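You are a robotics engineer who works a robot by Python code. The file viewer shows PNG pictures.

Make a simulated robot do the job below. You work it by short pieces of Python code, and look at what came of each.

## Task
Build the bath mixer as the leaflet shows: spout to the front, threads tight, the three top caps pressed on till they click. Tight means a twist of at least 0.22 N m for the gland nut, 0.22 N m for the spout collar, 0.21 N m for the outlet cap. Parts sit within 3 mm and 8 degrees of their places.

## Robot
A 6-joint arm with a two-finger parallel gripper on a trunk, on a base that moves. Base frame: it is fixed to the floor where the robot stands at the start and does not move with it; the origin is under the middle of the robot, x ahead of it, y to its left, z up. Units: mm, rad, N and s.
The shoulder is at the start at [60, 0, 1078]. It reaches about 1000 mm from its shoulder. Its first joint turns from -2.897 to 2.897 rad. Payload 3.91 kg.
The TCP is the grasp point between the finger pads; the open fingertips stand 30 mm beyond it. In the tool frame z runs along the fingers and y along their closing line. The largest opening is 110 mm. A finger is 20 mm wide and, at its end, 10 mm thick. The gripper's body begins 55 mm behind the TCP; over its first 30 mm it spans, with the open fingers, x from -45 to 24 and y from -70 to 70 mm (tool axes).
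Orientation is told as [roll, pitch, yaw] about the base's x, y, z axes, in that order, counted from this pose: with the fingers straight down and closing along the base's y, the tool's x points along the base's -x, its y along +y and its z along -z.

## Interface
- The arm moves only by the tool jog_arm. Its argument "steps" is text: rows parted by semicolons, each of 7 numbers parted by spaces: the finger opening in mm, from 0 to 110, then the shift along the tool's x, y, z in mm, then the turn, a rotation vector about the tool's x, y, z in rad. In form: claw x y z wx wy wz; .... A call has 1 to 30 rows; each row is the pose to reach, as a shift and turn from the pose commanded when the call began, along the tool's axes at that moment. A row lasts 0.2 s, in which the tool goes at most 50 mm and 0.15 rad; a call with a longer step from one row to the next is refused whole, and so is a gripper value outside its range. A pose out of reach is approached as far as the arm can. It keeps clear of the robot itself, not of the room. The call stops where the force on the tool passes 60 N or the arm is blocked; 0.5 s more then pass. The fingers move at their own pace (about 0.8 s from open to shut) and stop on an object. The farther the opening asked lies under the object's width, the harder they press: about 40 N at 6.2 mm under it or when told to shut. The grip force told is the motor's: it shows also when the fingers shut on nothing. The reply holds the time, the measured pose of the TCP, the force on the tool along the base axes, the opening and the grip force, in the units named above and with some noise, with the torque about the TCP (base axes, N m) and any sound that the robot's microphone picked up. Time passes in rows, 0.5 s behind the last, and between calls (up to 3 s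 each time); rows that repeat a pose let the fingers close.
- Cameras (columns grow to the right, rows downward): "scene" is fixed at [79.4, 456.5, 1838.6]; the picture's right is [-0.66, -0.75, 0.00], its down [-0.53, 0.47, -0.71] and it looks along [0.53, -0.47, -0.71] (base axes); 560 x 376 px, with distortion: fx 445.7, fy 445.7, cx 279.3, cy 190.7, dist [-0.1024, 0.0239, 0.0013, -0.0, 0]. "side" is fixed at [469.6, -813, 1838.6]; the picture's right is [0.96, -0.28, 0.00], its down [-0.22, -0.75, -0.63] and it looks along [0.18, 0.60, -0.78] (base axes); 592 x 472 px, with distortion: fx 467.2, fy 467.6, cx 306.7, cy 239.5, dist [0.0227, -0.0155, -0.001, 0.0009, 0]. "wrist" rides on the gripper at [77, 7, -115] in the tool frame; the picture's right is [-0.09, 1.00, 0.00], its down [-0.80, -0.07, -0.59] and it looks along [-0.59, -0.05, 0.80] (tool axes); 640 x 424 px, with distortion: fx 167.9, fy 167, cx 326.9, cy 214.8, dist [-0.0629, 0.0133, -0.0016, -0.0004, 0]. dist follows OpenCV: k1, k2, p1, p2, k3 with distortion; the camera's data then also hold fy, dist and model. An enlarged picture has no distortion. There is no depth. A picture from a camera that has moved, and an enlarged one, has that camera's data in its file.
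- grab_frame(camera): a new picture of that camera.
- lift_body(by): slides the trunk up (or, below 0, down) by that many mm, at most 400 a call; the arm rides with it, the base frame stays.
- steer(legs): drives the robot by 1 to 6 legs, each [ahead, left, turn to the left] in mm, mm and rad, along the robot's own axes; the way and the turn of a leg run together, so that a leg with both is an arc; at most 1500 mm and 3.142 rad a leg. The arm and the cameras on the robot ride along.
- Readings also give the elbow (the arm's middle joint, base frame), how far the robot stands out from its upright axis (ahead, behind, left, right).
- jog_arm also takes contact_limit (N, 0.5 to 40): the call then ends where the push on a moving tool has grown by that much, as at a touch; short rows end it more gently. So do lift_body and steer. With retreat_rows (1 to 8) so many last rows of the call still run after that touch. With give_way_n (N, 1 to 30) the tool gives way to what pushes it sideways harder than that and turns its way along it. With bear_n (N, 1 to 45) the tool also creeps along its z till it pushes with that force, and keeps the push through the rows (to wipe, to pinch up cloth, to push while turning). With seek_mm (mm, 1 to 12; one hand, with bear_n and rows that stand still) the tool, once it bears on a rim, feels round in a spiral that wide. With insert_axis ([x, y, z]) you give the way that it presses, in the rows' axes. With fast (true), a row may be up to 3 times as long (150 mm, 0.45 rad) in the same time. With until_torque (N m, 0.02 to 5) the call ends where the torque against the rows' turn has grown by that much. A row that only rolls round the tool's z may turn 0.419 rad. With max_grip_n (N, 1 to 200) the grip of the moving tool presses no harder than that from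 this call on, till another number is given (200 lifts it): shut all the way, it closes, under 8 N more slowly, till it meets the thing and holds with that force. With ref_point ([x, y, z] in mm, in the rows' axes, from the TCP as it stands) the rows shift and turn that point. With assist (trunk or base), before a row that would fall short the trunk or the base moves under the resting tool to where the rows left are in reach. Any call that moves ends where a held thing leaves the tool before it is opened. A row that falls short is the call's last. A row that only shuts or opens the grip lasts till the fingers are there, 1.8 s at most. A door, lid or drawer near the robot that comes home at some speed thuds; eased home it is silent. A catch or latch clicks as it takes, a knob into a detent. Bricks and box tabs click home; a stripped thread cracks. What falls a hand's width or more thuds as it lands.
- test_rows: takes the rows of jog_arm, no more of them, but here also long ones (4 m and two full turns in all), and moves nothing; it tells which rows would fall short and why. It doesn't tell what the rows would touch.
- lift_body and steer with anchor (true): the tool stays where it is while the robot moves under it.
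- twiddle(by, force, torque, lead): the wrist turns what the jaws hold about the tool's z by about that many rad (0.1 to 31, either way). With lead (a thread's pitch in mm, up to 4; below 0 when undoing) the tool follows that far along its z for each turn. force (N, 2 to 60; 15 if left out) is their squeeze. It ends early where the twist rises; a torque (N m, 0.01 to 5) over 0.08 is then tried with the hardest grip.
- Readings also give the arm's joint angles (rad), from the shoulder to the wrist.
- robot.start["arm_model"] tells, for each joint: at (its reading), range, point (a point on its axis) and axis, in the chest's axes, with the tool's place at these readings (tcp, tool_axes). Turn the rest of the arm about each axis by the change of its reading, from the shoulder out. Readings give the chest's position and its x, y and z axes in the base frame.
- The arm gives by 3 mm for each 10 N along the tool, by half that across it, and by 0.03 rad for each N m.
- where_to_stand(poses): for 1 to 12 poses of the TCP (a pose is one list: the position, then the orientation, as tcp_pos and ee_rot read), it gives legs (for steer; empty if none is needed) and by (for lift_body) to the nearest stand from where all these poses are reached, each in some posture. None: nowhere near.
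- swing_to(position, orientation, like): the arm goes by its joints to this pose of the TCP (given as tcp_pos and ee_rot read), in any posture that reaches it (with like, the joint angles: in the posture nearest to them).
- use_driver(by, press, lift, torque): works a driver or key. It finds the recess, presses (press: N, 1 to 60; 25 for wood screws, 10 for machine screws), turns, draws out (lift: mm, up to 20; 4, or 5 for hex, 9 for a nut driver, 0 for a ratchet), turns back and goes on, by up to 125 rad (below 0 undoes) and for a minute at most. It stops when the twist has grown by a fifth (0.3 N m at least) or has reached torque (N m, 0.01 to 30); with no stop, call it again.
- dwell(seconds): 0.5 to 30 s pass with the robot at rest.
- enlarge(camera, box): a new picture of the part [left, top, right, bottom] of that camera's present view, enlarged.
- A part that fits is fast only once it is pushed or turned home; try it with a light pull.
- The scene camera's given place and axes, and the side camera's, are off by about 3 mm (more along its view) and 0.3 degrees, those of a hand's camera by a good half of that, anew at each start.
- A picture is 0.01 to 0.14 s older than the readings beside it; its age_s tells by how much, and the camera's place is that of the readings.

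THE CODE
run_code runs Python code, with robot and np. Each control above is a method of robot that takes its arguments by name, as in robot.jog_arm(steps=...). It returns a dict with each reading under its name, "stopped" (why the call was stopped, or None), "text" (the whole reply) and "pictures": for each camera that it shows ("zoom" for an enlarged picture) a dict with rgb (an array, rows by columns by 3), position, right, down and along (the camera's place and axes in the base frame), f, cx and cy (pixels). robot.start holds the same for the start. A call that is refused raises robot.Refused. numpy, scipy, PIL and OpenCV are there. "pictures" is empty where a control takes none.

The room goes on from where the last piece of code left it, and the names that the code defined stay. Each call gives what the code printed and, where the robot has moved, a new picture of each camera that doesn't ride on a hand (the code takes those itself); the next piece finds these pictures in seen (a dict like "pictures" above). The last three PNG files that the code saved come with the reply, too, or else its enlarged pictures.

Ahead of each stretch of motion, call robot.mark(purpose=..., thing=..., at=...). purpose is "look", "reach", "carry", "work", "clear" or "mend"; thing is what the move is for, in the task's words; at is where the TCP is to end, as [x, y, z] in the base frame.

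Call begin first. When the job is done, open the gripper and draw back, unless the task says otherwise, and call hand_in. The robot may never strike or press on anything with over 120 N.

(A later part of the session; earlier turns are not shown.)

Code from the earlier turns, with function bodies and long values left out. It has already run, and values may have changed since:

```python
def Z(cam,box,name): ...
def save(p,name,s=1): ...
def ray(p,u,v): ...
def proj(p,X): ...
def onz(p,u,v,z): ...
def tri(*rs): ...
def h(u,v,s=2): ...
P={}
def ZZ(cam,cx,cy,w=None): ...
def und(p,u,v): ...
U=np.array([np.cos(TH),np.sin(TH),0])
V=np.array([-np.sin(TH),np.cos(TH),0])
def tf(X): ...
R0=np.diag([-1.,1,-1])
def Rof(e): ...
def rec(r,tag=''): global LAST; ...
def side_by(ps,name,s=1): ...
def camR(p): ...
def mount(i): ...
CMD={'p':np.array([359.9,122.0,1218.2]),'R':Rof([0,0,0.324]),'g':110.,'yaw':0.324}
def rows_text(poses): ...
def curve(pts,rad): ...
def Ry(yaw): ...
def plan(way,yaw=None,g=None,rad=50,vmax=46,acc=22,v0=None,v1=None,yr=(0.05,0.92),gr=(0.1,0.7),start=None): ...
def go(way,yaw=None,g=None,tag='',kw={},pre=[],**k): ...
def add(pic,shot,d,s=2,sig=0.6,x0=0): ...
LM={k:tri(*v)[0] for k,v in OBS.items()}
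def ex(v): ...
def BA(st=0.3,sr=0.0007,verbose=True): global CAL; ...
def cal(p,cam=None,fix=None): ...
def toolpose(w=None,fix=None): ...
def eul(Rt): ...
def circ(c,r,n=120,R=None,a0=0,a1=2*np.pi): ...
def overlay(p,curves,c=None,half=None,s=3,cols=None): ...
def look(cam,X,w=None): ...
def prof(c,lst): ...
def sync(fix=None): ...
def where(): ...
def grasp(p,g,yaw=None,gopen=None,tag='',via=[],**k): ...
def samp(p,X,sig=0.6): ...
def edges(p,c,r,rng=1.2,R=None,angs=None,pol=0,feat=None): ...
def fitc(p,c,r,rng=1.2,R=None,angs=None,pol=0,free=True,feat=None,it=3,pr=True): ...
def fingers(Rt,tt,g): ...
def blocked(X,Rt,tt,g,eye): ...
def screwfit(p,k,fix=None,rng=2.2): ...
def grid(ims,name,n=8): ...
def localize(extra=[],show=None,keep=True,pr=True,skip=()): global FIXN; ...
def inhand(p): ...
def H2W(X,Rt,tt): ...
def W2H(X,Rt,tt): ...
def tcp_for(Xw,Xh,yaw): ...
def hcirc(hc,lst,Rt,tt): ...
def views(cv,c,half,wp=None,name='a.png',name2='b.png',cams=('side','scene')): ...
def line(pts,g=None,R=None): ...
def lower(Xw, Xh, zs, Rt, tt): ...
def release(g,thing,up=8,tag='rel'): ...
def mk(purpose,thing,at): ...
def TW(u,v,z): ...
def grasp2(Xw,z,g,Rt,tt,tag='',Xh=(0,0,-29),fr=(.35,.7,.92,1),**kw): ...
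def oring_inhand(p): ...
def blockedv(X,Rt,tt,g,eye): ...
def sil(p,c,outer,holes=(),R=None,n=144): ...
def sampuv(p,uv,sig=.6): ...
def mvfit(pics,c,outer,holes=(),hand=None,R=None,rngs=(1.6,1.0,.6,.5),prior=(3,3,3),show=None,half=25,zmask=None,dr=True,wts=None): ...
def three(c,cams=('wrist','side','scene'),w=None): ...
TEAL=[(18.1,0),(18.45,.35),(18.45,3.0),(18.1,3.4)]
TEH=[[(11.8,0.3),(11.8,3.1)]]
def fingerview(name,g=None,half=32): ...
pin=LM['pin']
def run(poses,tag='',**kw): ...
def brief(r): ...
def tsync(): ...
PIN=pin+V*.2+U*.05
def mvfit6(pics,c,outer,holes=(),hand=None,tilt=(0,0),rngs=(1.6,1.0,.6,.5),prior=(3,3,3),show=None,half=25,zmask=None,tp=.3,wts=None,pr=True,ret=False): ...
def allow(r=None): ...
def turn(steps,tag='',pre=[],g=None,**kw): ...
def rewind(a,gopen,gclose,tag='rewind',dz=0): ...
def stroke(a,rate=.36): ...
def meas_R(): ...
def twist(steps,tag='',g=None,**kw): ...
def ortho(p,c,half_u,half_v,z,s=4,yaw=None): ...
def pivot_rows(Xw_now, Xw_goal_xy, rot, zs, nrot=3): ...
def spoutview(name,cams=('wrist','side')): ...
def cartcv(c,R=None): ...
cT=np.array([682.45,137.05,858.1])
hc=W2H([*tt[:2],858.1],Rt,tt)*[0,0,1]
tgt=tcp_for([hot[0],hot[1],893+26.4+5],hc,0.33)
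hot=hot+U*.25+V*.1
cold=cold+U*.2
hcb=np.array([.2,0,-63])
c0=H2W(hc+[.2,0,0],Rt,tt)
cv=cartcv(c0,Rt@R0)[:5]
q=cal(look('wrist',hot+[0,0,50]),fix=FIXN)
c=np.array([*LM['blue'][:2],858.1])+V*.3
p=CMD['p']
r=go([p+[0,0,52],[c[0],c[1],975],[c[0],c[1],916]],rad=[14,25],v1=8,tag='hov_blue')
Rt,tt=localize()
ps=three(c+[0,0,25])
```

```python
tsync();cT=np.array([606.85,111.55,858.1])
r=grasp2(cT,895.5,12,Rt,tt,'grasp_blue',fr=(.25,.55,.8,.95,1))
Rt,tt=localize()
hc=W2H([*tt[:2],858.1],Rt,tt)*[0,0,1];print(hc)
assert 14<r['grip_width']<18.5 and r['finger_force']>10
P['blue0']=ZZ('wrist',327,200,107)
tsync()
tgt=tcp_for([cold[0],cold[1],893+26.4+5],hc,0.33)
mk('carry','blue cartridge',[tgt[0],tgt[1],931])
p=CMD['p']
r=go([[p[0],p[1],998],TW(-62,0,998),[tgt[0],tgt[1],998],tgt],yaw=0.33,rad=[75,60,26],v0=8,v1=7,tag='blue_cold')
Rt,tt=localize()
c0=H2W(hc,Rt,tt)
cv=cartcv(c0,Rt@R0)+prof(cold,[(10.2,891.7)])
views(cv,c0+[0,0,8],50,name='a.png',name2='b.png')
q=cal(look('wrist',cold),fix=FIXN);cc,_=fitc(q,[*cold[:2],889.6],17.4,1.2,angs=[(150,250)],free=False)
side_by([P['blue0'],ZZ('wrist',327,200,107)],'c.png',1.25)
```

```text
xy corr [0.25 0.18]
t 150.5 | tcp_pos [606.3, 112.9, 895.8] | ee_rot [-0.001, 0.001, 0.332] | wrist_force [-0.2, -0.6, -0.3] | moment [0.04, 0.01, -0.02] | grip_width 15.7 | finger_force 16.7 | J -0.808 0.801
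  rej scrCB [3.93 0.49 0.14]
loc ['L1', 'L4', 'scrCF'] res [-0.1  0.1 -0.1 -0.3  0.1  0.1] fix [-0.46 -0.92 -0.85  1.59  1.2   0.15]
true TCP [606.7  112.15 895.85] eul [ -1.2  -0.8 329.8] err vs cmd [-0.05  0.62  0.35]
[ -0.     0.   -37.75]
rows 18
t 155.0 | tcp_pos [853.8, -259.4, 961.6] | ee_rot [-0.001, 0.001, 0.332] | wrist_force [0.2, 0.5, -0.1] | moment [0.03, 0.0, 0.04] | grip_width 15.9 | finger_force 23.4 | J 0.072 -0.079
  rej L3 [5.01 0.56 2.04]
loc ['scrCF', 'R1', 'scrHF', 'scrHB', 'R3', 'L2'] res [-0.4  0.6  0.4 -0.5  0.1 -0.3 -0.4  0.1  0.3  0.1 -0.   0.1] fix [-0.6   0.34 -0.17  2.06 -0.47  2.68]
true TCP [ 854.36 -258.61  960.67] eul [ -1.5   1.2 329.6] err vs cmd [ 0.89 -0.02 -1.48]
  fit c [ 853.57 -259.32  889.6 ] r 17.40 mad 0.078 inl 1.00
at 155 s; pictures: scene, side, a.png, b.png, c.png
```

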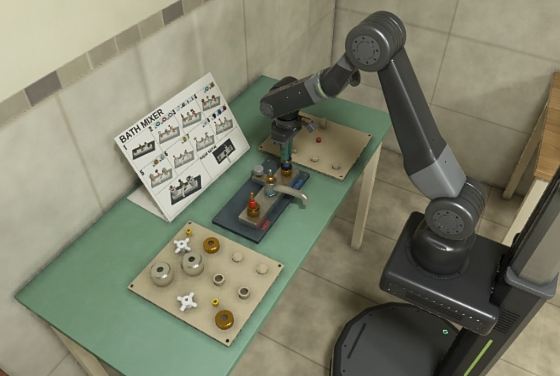

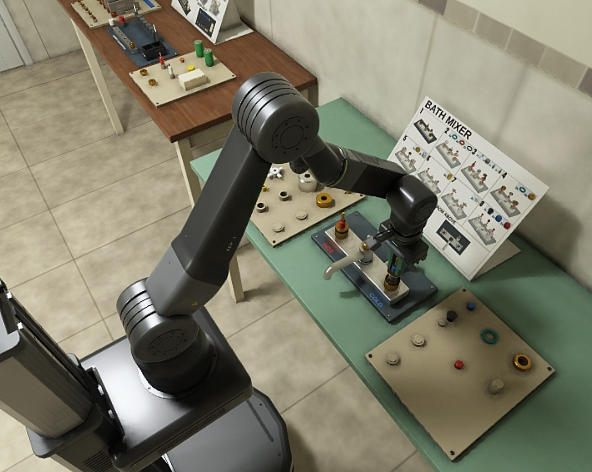

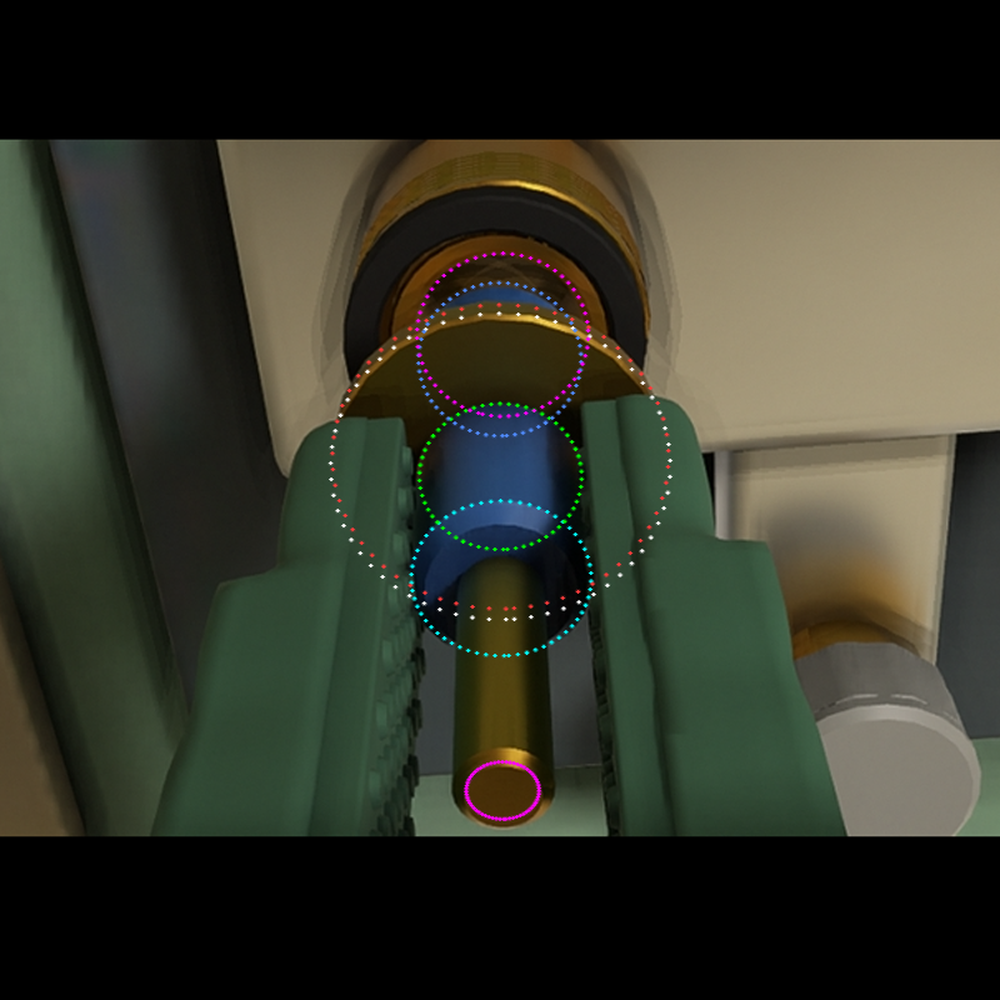

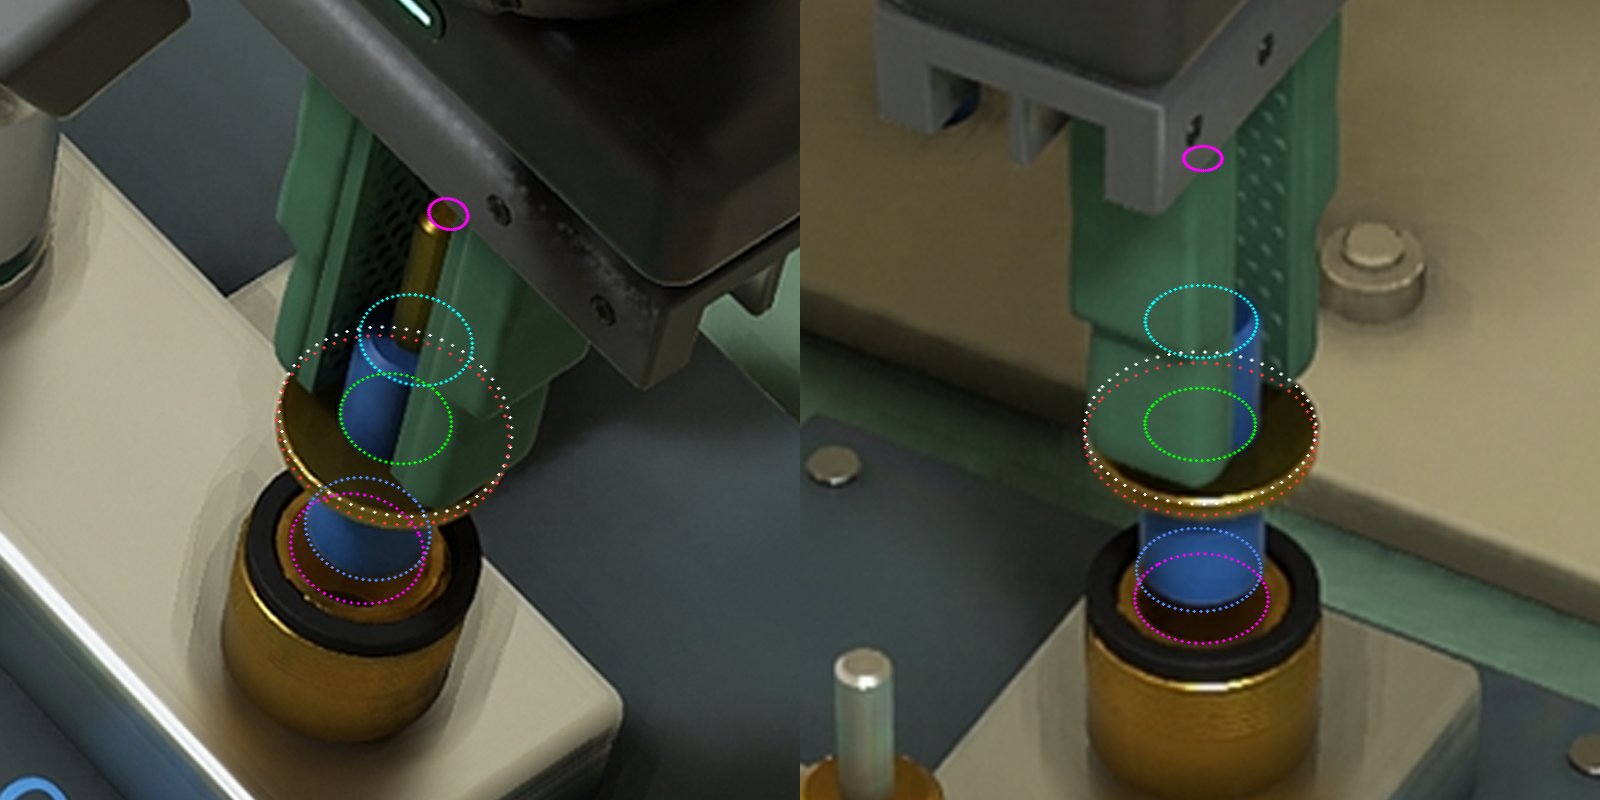

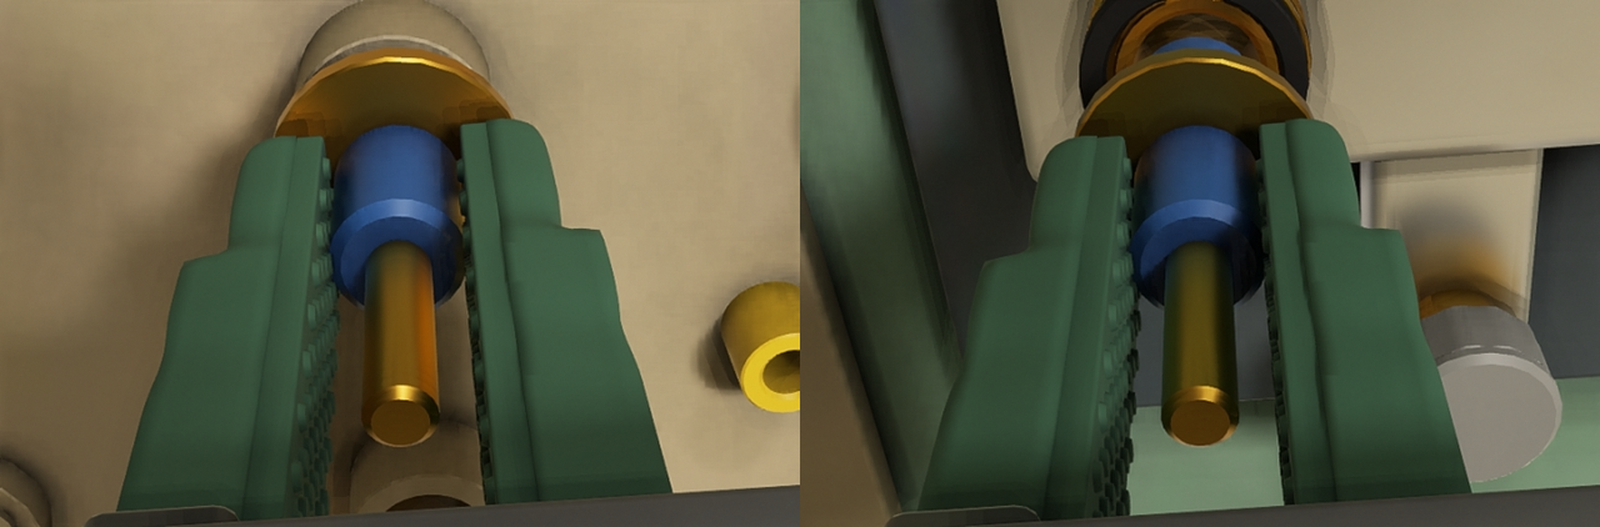

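```python
tsync();cold=np.array([853.65,-259.05,892.8]);hot=np.array([789.6,-69.7,892.8])
hcb=np.array([0,0,-60])
r=run(lower(cold,hcb,[960,958.5,956.5,953.5,950,945.5,941,937,934,932.4,931.4],Rt,tt),'blue_set',contact_limit=6)
Rt,tt=localize()
c0=H2W(hc,Rt,tt);print(c0,c0-cold)
cv=cartcv(c0,Rt@R0)[:5]
views(cv,c0+[0,0,8],40,name='a.png',name2='b.png')
```

```text
xy corr [-0.67 -0.33]
t 157.5 | tcp_pos [853.2, -257.6, 932.9] | ee_rot [-0.001, 0.001, 0.332] | wrist_force [-0.5, -0.1, -0.2] | moment [0.02, 0.02, 0.0] | grip_width 15.9 | finger_force 23.5 | J 0.072 -0.077
loc ['scrCF', 'scrHF', 'scrHB', 'L3', 'R3'] res [ 0.1  0.2  0.1  0.1  0.1  0.2 -0.  -0.7 -0.2 -0.2] fix [-0.66  0.8   0.01  2.07  0.28  0.47]
true TCP [ 853.6  -258.52  931.73] eul [ -1.    0.  329.9] err vs cmd [-0.09  0.42  0.33]
[ 853.61 -258.56  893.99] [-0.04  0.49  1.19]
at 157 s; pictures: scene, side, a.png, b.png
```

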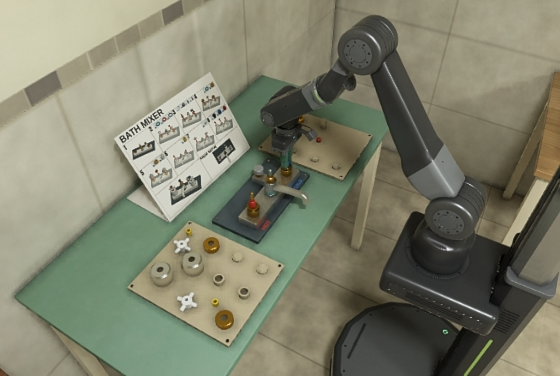

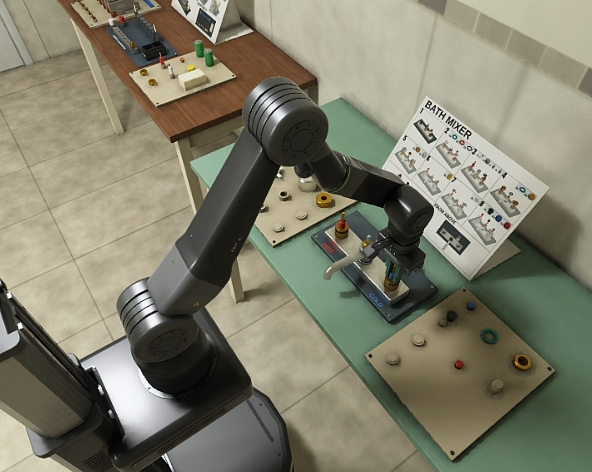

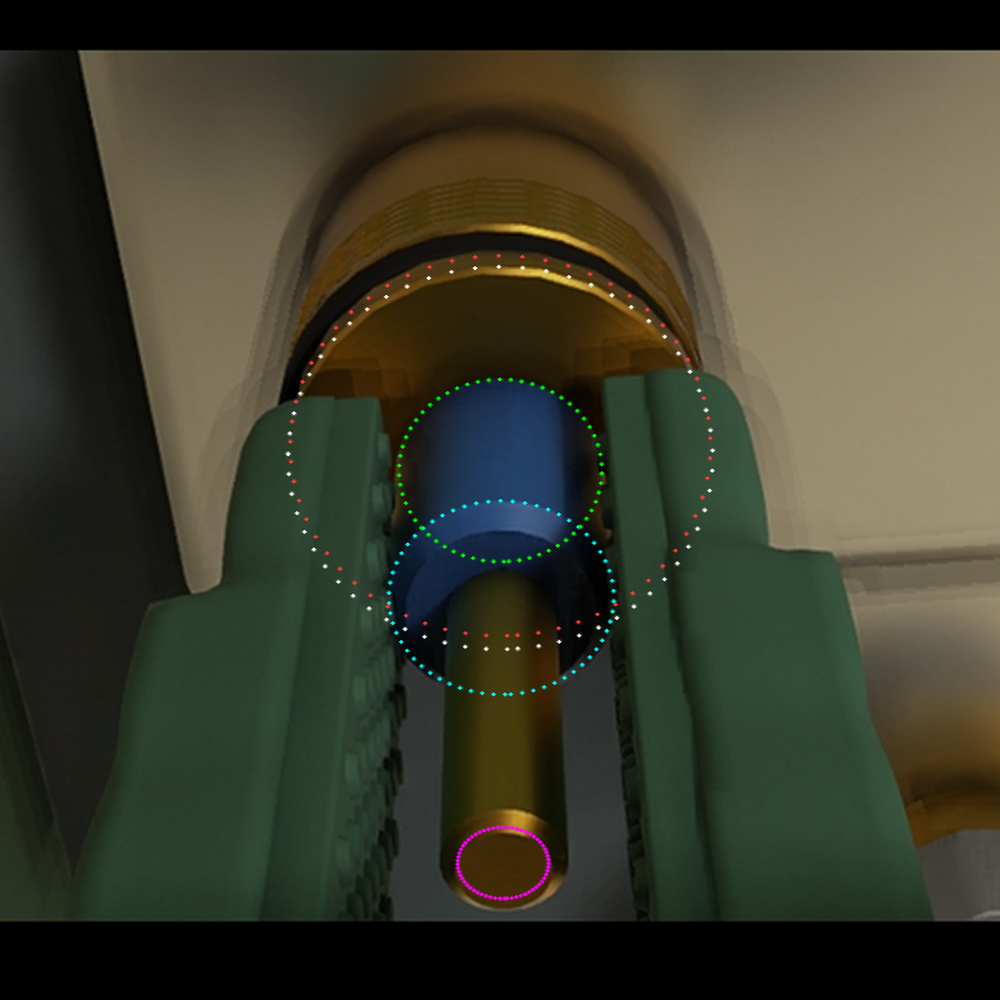

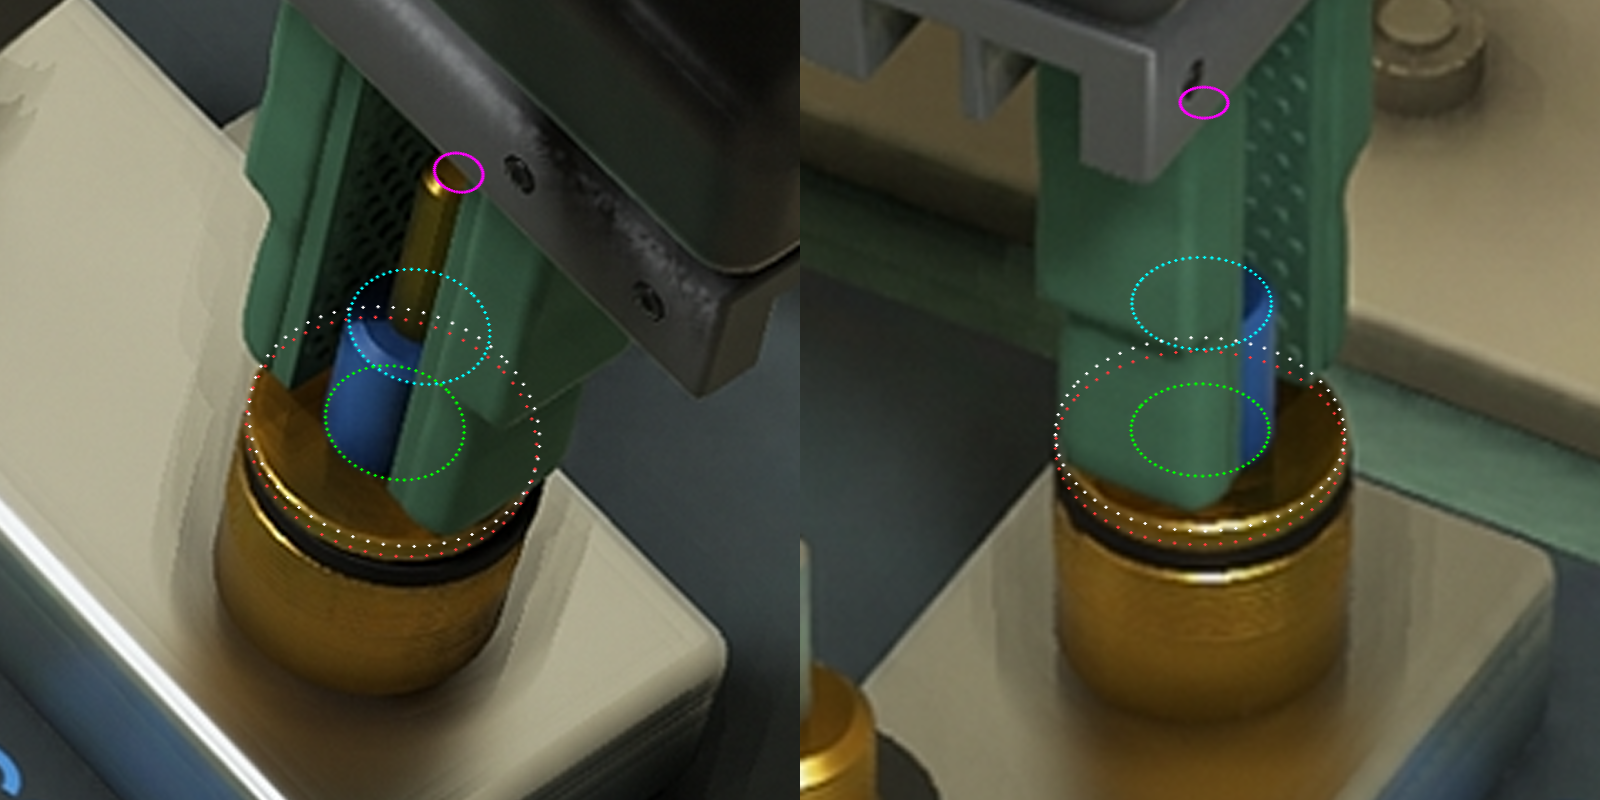

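```python
tsync()
release(30,'blue cartridge',up=8)
c=np.array([*LM['tealB'][:2],831.7])+[.5,-.4,0]
mk('reach','teal washer',[c[0],c[1],862.6])
p=CMD['p']
r=go([p+U*32+[0,0,22],[c[0],c[1],940],[c[0],c[1],874]],g=46,gr=(.2,.7),rad=[10,55],v1=7,tag='hov_tealB')
Rt,tt=localize()
ps=three(c);c=mvfit(ps,c,TEAL,TEH,show='a.png',hand=(Rt,tt,46),half=30,prior=(3,3,.5))
cT=c
fingerview('b.png')
```

```text
t 158.7 | tcp_pos [855.5, -257.5, 939.9] | ee_rot [0.002, 0.002, 0.332] | wrist_force [0.1, 0.3, 0.5] | moment [0.01, 0.03, 0.03] | grip_width 29.7 | finger_force 0.0 | J 0.07 -0.077
rows 12
t 161.6 | tcp_pos [1035.8, -438.3, 873.1] | ee_rot [0.004, 0.0, 0.332] | wrist_force [-0.7, -0.2, 0.0] | moment [-0.02, 0.0, -0.02] | grip_width 45.7 | finger_force 0.1 | J 0.389 -0.396
loc ['scrCB'] res [-0.1 -0.1] fix [-0.49 -0.57 -0.74  0.74 -0.57 -1.1 ]
true TCP [1034.81 -438.69  872.37] eul [  0.2   0.1 329.6] err vs cmd [ 1.68  1.31 -1.63]
  mv c [1032.88 -439.68  831.74] dr 0.06 inl 0.57
at 162 s; pictures: scene, side, a.png, b.png
```

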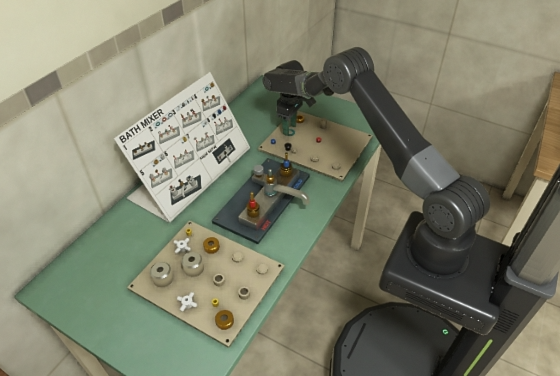

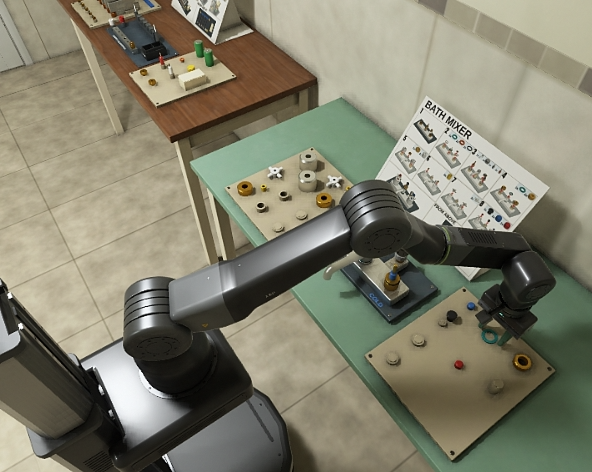

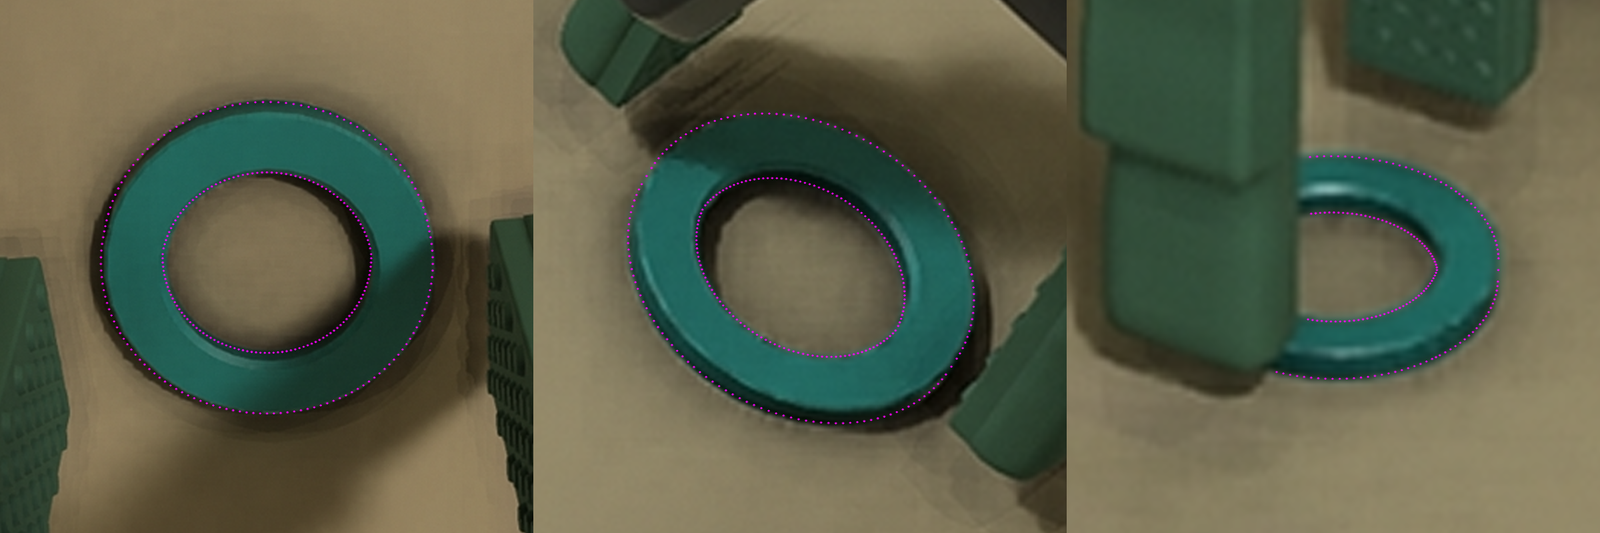

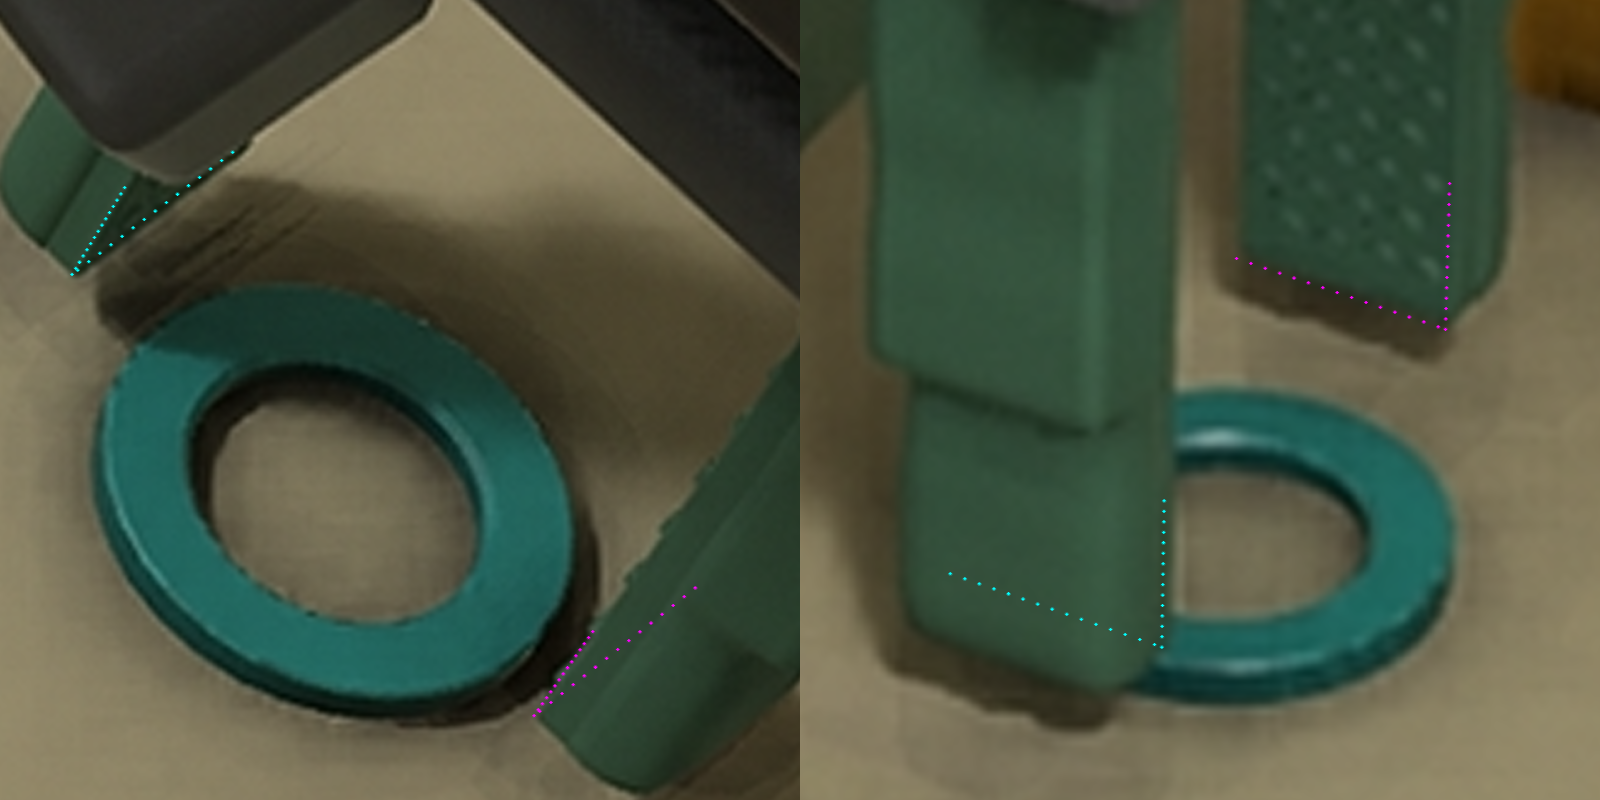

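```python
tsync()
r=grasp2(cT,862.6,0,Rt,tt,'grasp_tealB',fr=(.35,.7,.92,1,1),max_grip_n=7.5)
Rt,tt=localize()
ps=three(cT);c6,t6=mvfit6(ps,cT,TEAL,TEH,show='a.png',hand=(Rt,tt,r['grip_width']),half=30);hc=W2H(c6,Rt,tt);print(hc)
```

```text
xy corr [-1.92 -0.99]
t 163.8 | tcp_pos [1032.7, -440.4, 862.4] | ee_rot [0.001, 0.002, 0.33] | wrist_force [-0.6, 0.5, 0.4] | moment [-0.01, 0.03, -0.03] | grip_width 35.7 | finger_force 8.3 | J 0.391 -0.398
   >> mean force: [0.01, 0.01, 0.27]
loc ['scrCB'] res [-0.  -0.1] fix [-0.32 -0.29 -0.4   0.45 -0.28 -0.64]
true TCP [1032.79 -440.57  863.93] eul [ -2.    1.5 331.3] err vs cmd [-0.1  -0.89  1.33]
  mv6 c [1033.44 -440.47  831.96] tilt about U,V deg [-0.8 -2.1] inl 0.58 score 0.553
[  0.7   -0.05 -31.97]
at 164 s; pictures: scene, side, a.png
```

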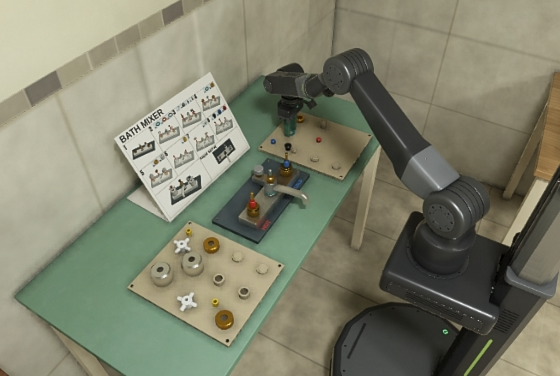

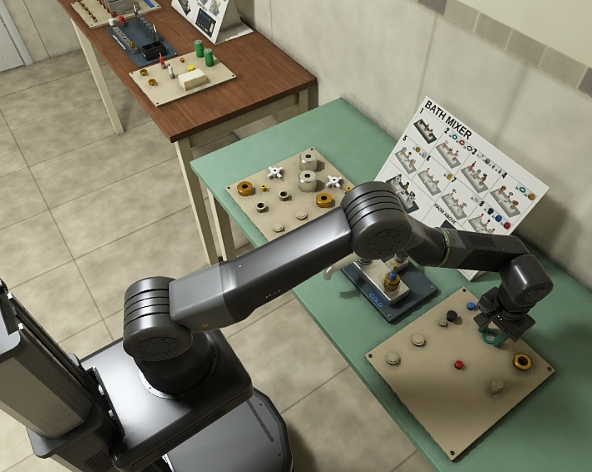

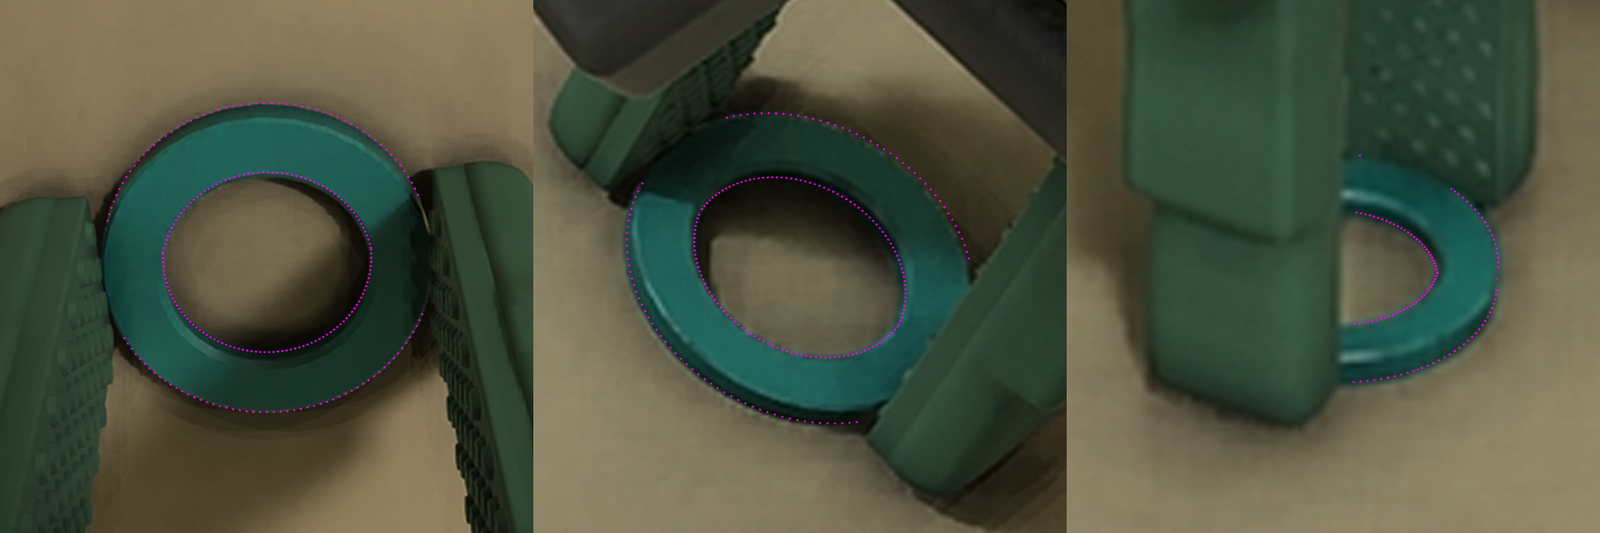

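```python
tsync();hc=np.array([.4,0,-31.4])
tgt=tcp_for([PIN[0],PIN[1],936],hc,0.33)
mk('carry','teal washer',[tgt[0],tgt[1],947])
p=CMD['p']
r=go([[p[0],p[1],1014],[tgt[0],tgt[1],1014],tgt],rad=[110,24],v0=10,v1=7,tag='tealB_post')
Rt,tt=localize()
ps=three(H2W(hc,Rt,tt));c6,t6=mvfit6(ps,H2W(hc,Rt,tt),TEAL,TEH,hand=(Rt,tt,r['grip_width']),half=30,show='c.png');print(W2H(c6,Rt,tt))
a,_=fitc(ps[0],[PIN[0],PIN[1],pin[2]],3.1,.8)
cv=prof(c6,[(11.8,c6[2]+3.1),(18.5,c6[2]+3)])+prof(PIN,[(3,pin[2]),(11,929.5),(18.3,915.5)])
views(cv,c6+[0,0,-3],36,name='a.png',name2='b.png')
```

```text
rows 16
t 167.4 | tcp_pos [819.9, -164.5, 968.0] | ee_rot [0.002, 0.006, 0.331] | wrist_force [0.2, 0.0, 0.7] | moment [0.02, -0.04, 0.01] | grip_width 35.5 | finger_force 6.3 | J -0.122 0.115
  rej L2 [4.67 0.45 0.11]
loc ['scrHF', 'scrCF', 'scrHB', 'R1', 'scrCB', 'R3'] res [-0.   0.1 -0.7 -0.  -0.3  0.1  0.1 -0.5  0.7  0.   0.5  0.6] fix [-0.72  0.24  0.62  1.7   0.64 -1.19]
true TCP [ 820.46 -163.63  967.66] eul [ -1.6   3.8 329.4] err vs cmd [-0.66  0.6   0.26]
  mv6 c [ 819.62 -163.92  936.11] tilt about U,V deg [-1.3 -0.5] inl 0.54 score 0.549
[ -0.76   0.04 -31.56]
  fit c [ 822.34 -163.91  956.94] r 3.20 mad 0.069 inl 0.79
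at 167 s; pictures: scene, side, c.png, a.png, b.png
```

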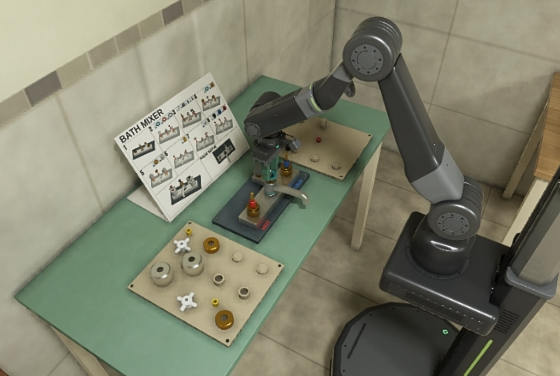

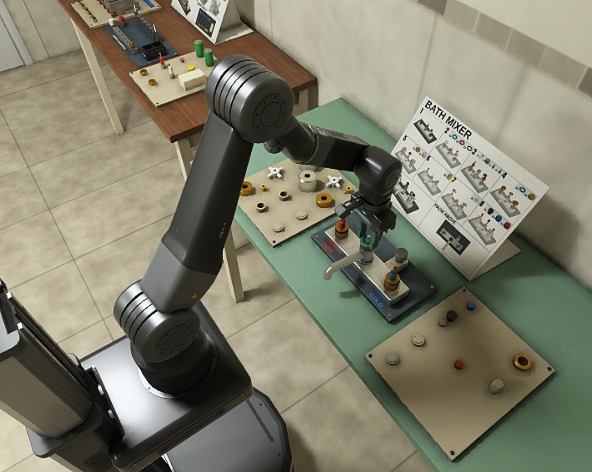

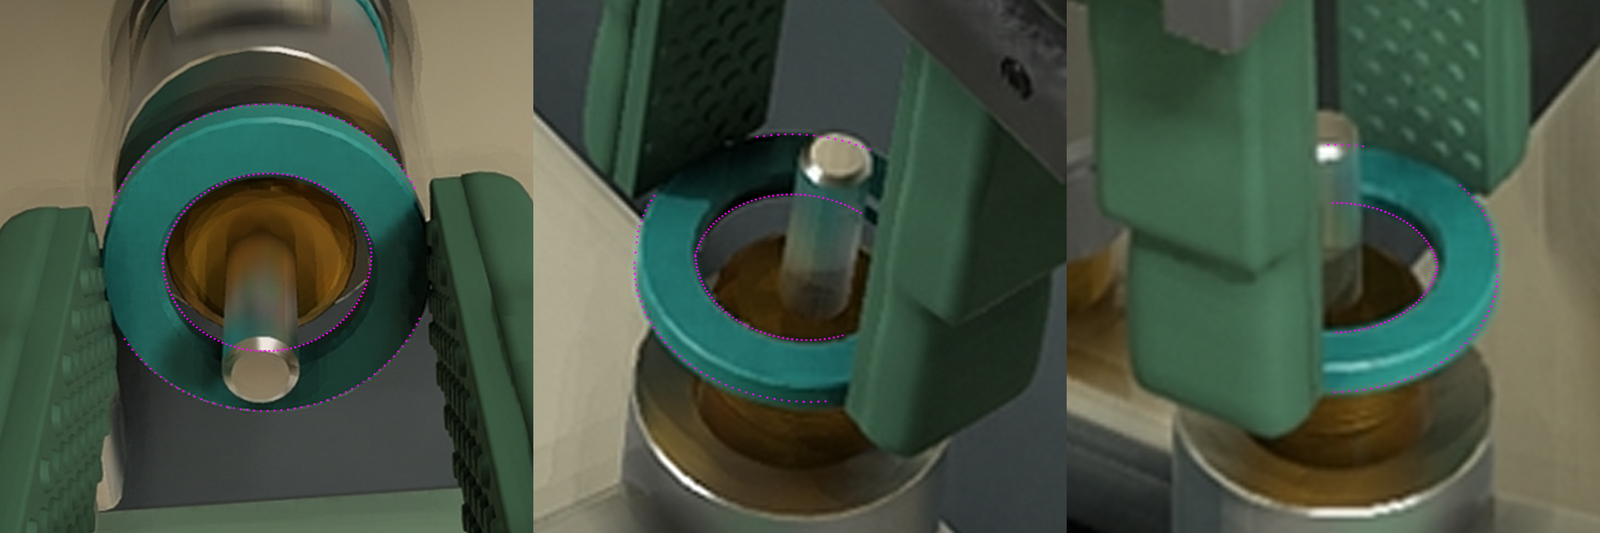

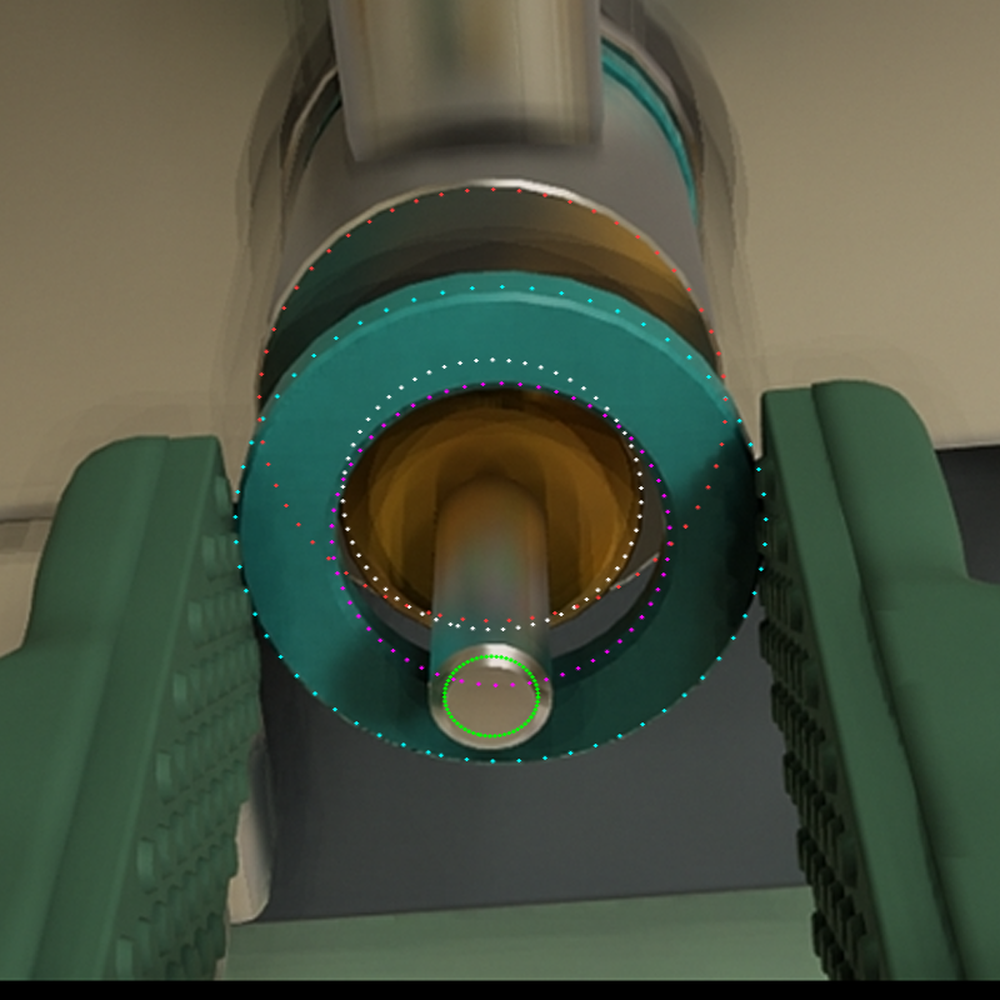

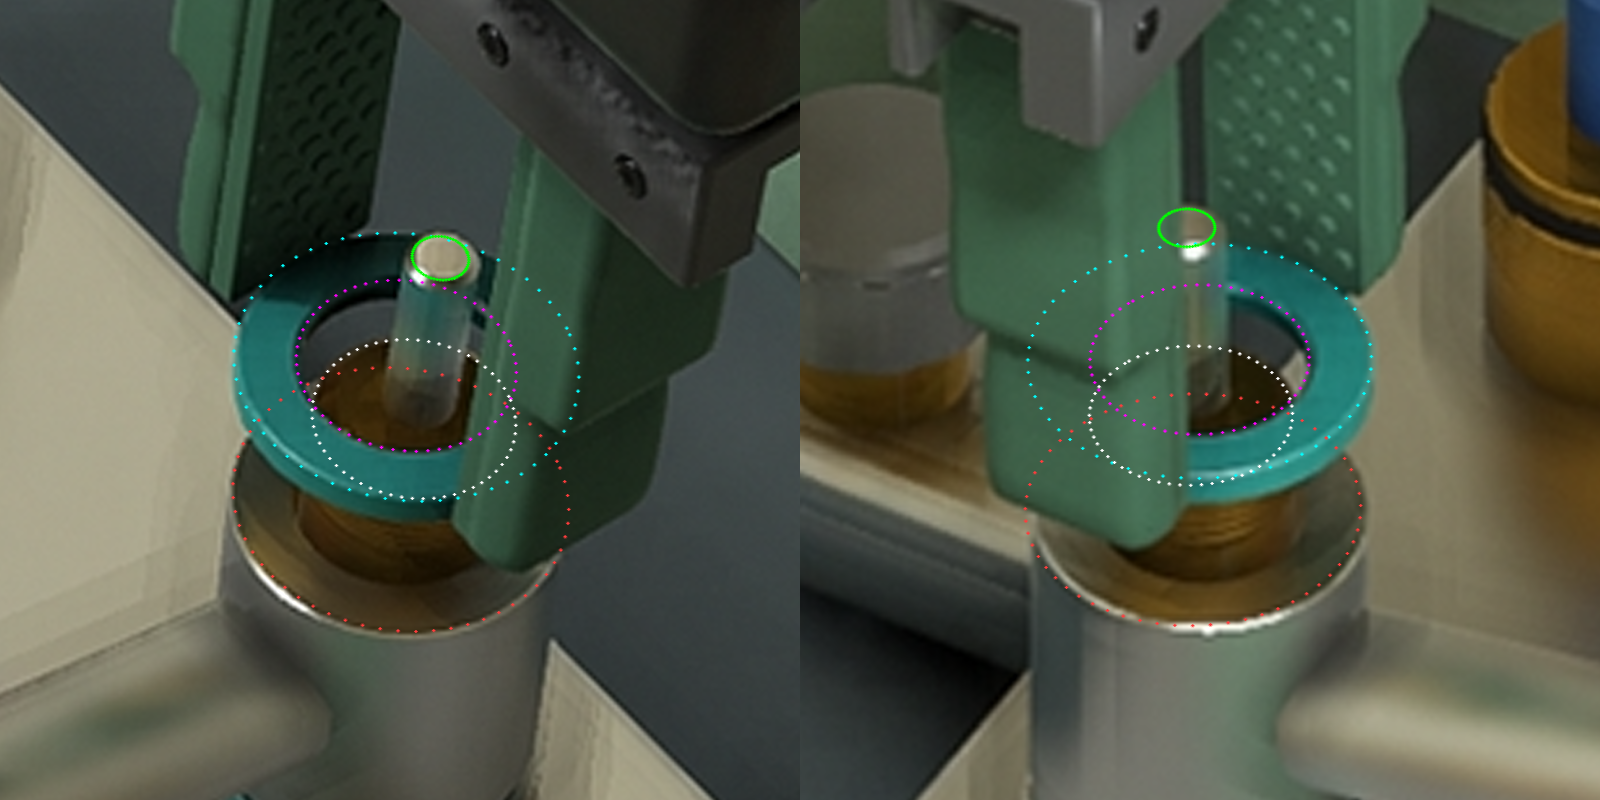

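```python
tsync();hc=W2H(c6,Rt,tt)
r=run(lower(PIN+U*.1,hc,[967,965.5,963.5,961,957.5,954,951,948.8,947.7],Rt,tt),'tealB_set',contact_limit=3)
Rt,tt=localize()
c=H2W(hc,Rt,tt);print(c,c-PIN)
if c[2]<918:
    tsync();p=CMD['p'].copy();mk('clear','teal washer',p+[0,0,8])
    r=run(line([p,p+[0,0,3],p+[0,0,8]],g=47),'tealB_rel')
    Rt,tt=localize(pr=False)
    c=np.array([PIN[0],PIN[1],915.5])
ps=three(c);c6,t6=mvfit6(ps,c,TEAL,[],hand=(Rt,tt,r['grip_width']),half=30,show='a.png',zmask=lambda X:X@U<8)
for k in('nutA','nutB'): print(k,LM[k],tf(LM[k]))
NUT=[(22.3,0),(23,17.5),(21.7,19.6)];NUTH=[[(9.3,19.6),(9.3,16.5)]]
c=mvfit([cal(look(k,LM['nutB'])) for k in('side','scene')],[*LM['nutB'][:2],831.7],NUT,NUTH,show='b.png',half=32)
```

```text
xy corr [ 1.97 -0.14]
t 169.5 | tcp_pos [822.7, -164.6, 947.4] | ee_rot [0.002, 0.004, 0.331] | wrist_force [-0.3, -0.1, 1.0] | moment [0.05, -0.01, -0.01] | grip_width 35.5 | finger_force 7.0 | J -0.119 0.112
  rej L2 [4.81 0.47 0.06]
loc ['scrHF', 'scrCF', 'R1', 'R3'] res [-0.3  0.4 -0.5 -0.1  0.2 -0.7  0.7  0.6] fix [-0.45 -0.6  -0.44  1.9  -1.22  1.42]
true TCP [ 822.12 -164.65  948.08] eul [ -1.    2.7 329.5] err vs cmd [-0.31 -0.88  0.38]
[ 821.31 -164.91  916.52] [ -0.19  -0.82 -40.43]
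t 171.0 | tcp_pos [821.2, -165.2, 955.6] | ee_rot [0.001, 0.004, 0.33] | wrist_force [0.4, -0.5, -1.1] | moment [-0.01, -0.04, 0.0] | grip_width 46.5 | finger_force 0.1 | J -0.12 0.113
  mv6 c [ 821.65 -164.51  915.89] tilt about U,V deg [ 0.4 -3.6] inl 0.73 score 0.567
nutA [578.   196.49 851.49] [-112.96  417.94  851.49]
nutB [789.78  84.73 851.49] [ 51.18 243.59 851.49]
  mv c [789.99  84.65 831.52] dr -0.27 inl 0.40
at 171 s; pictures: scene, side, a.png, b.png
```

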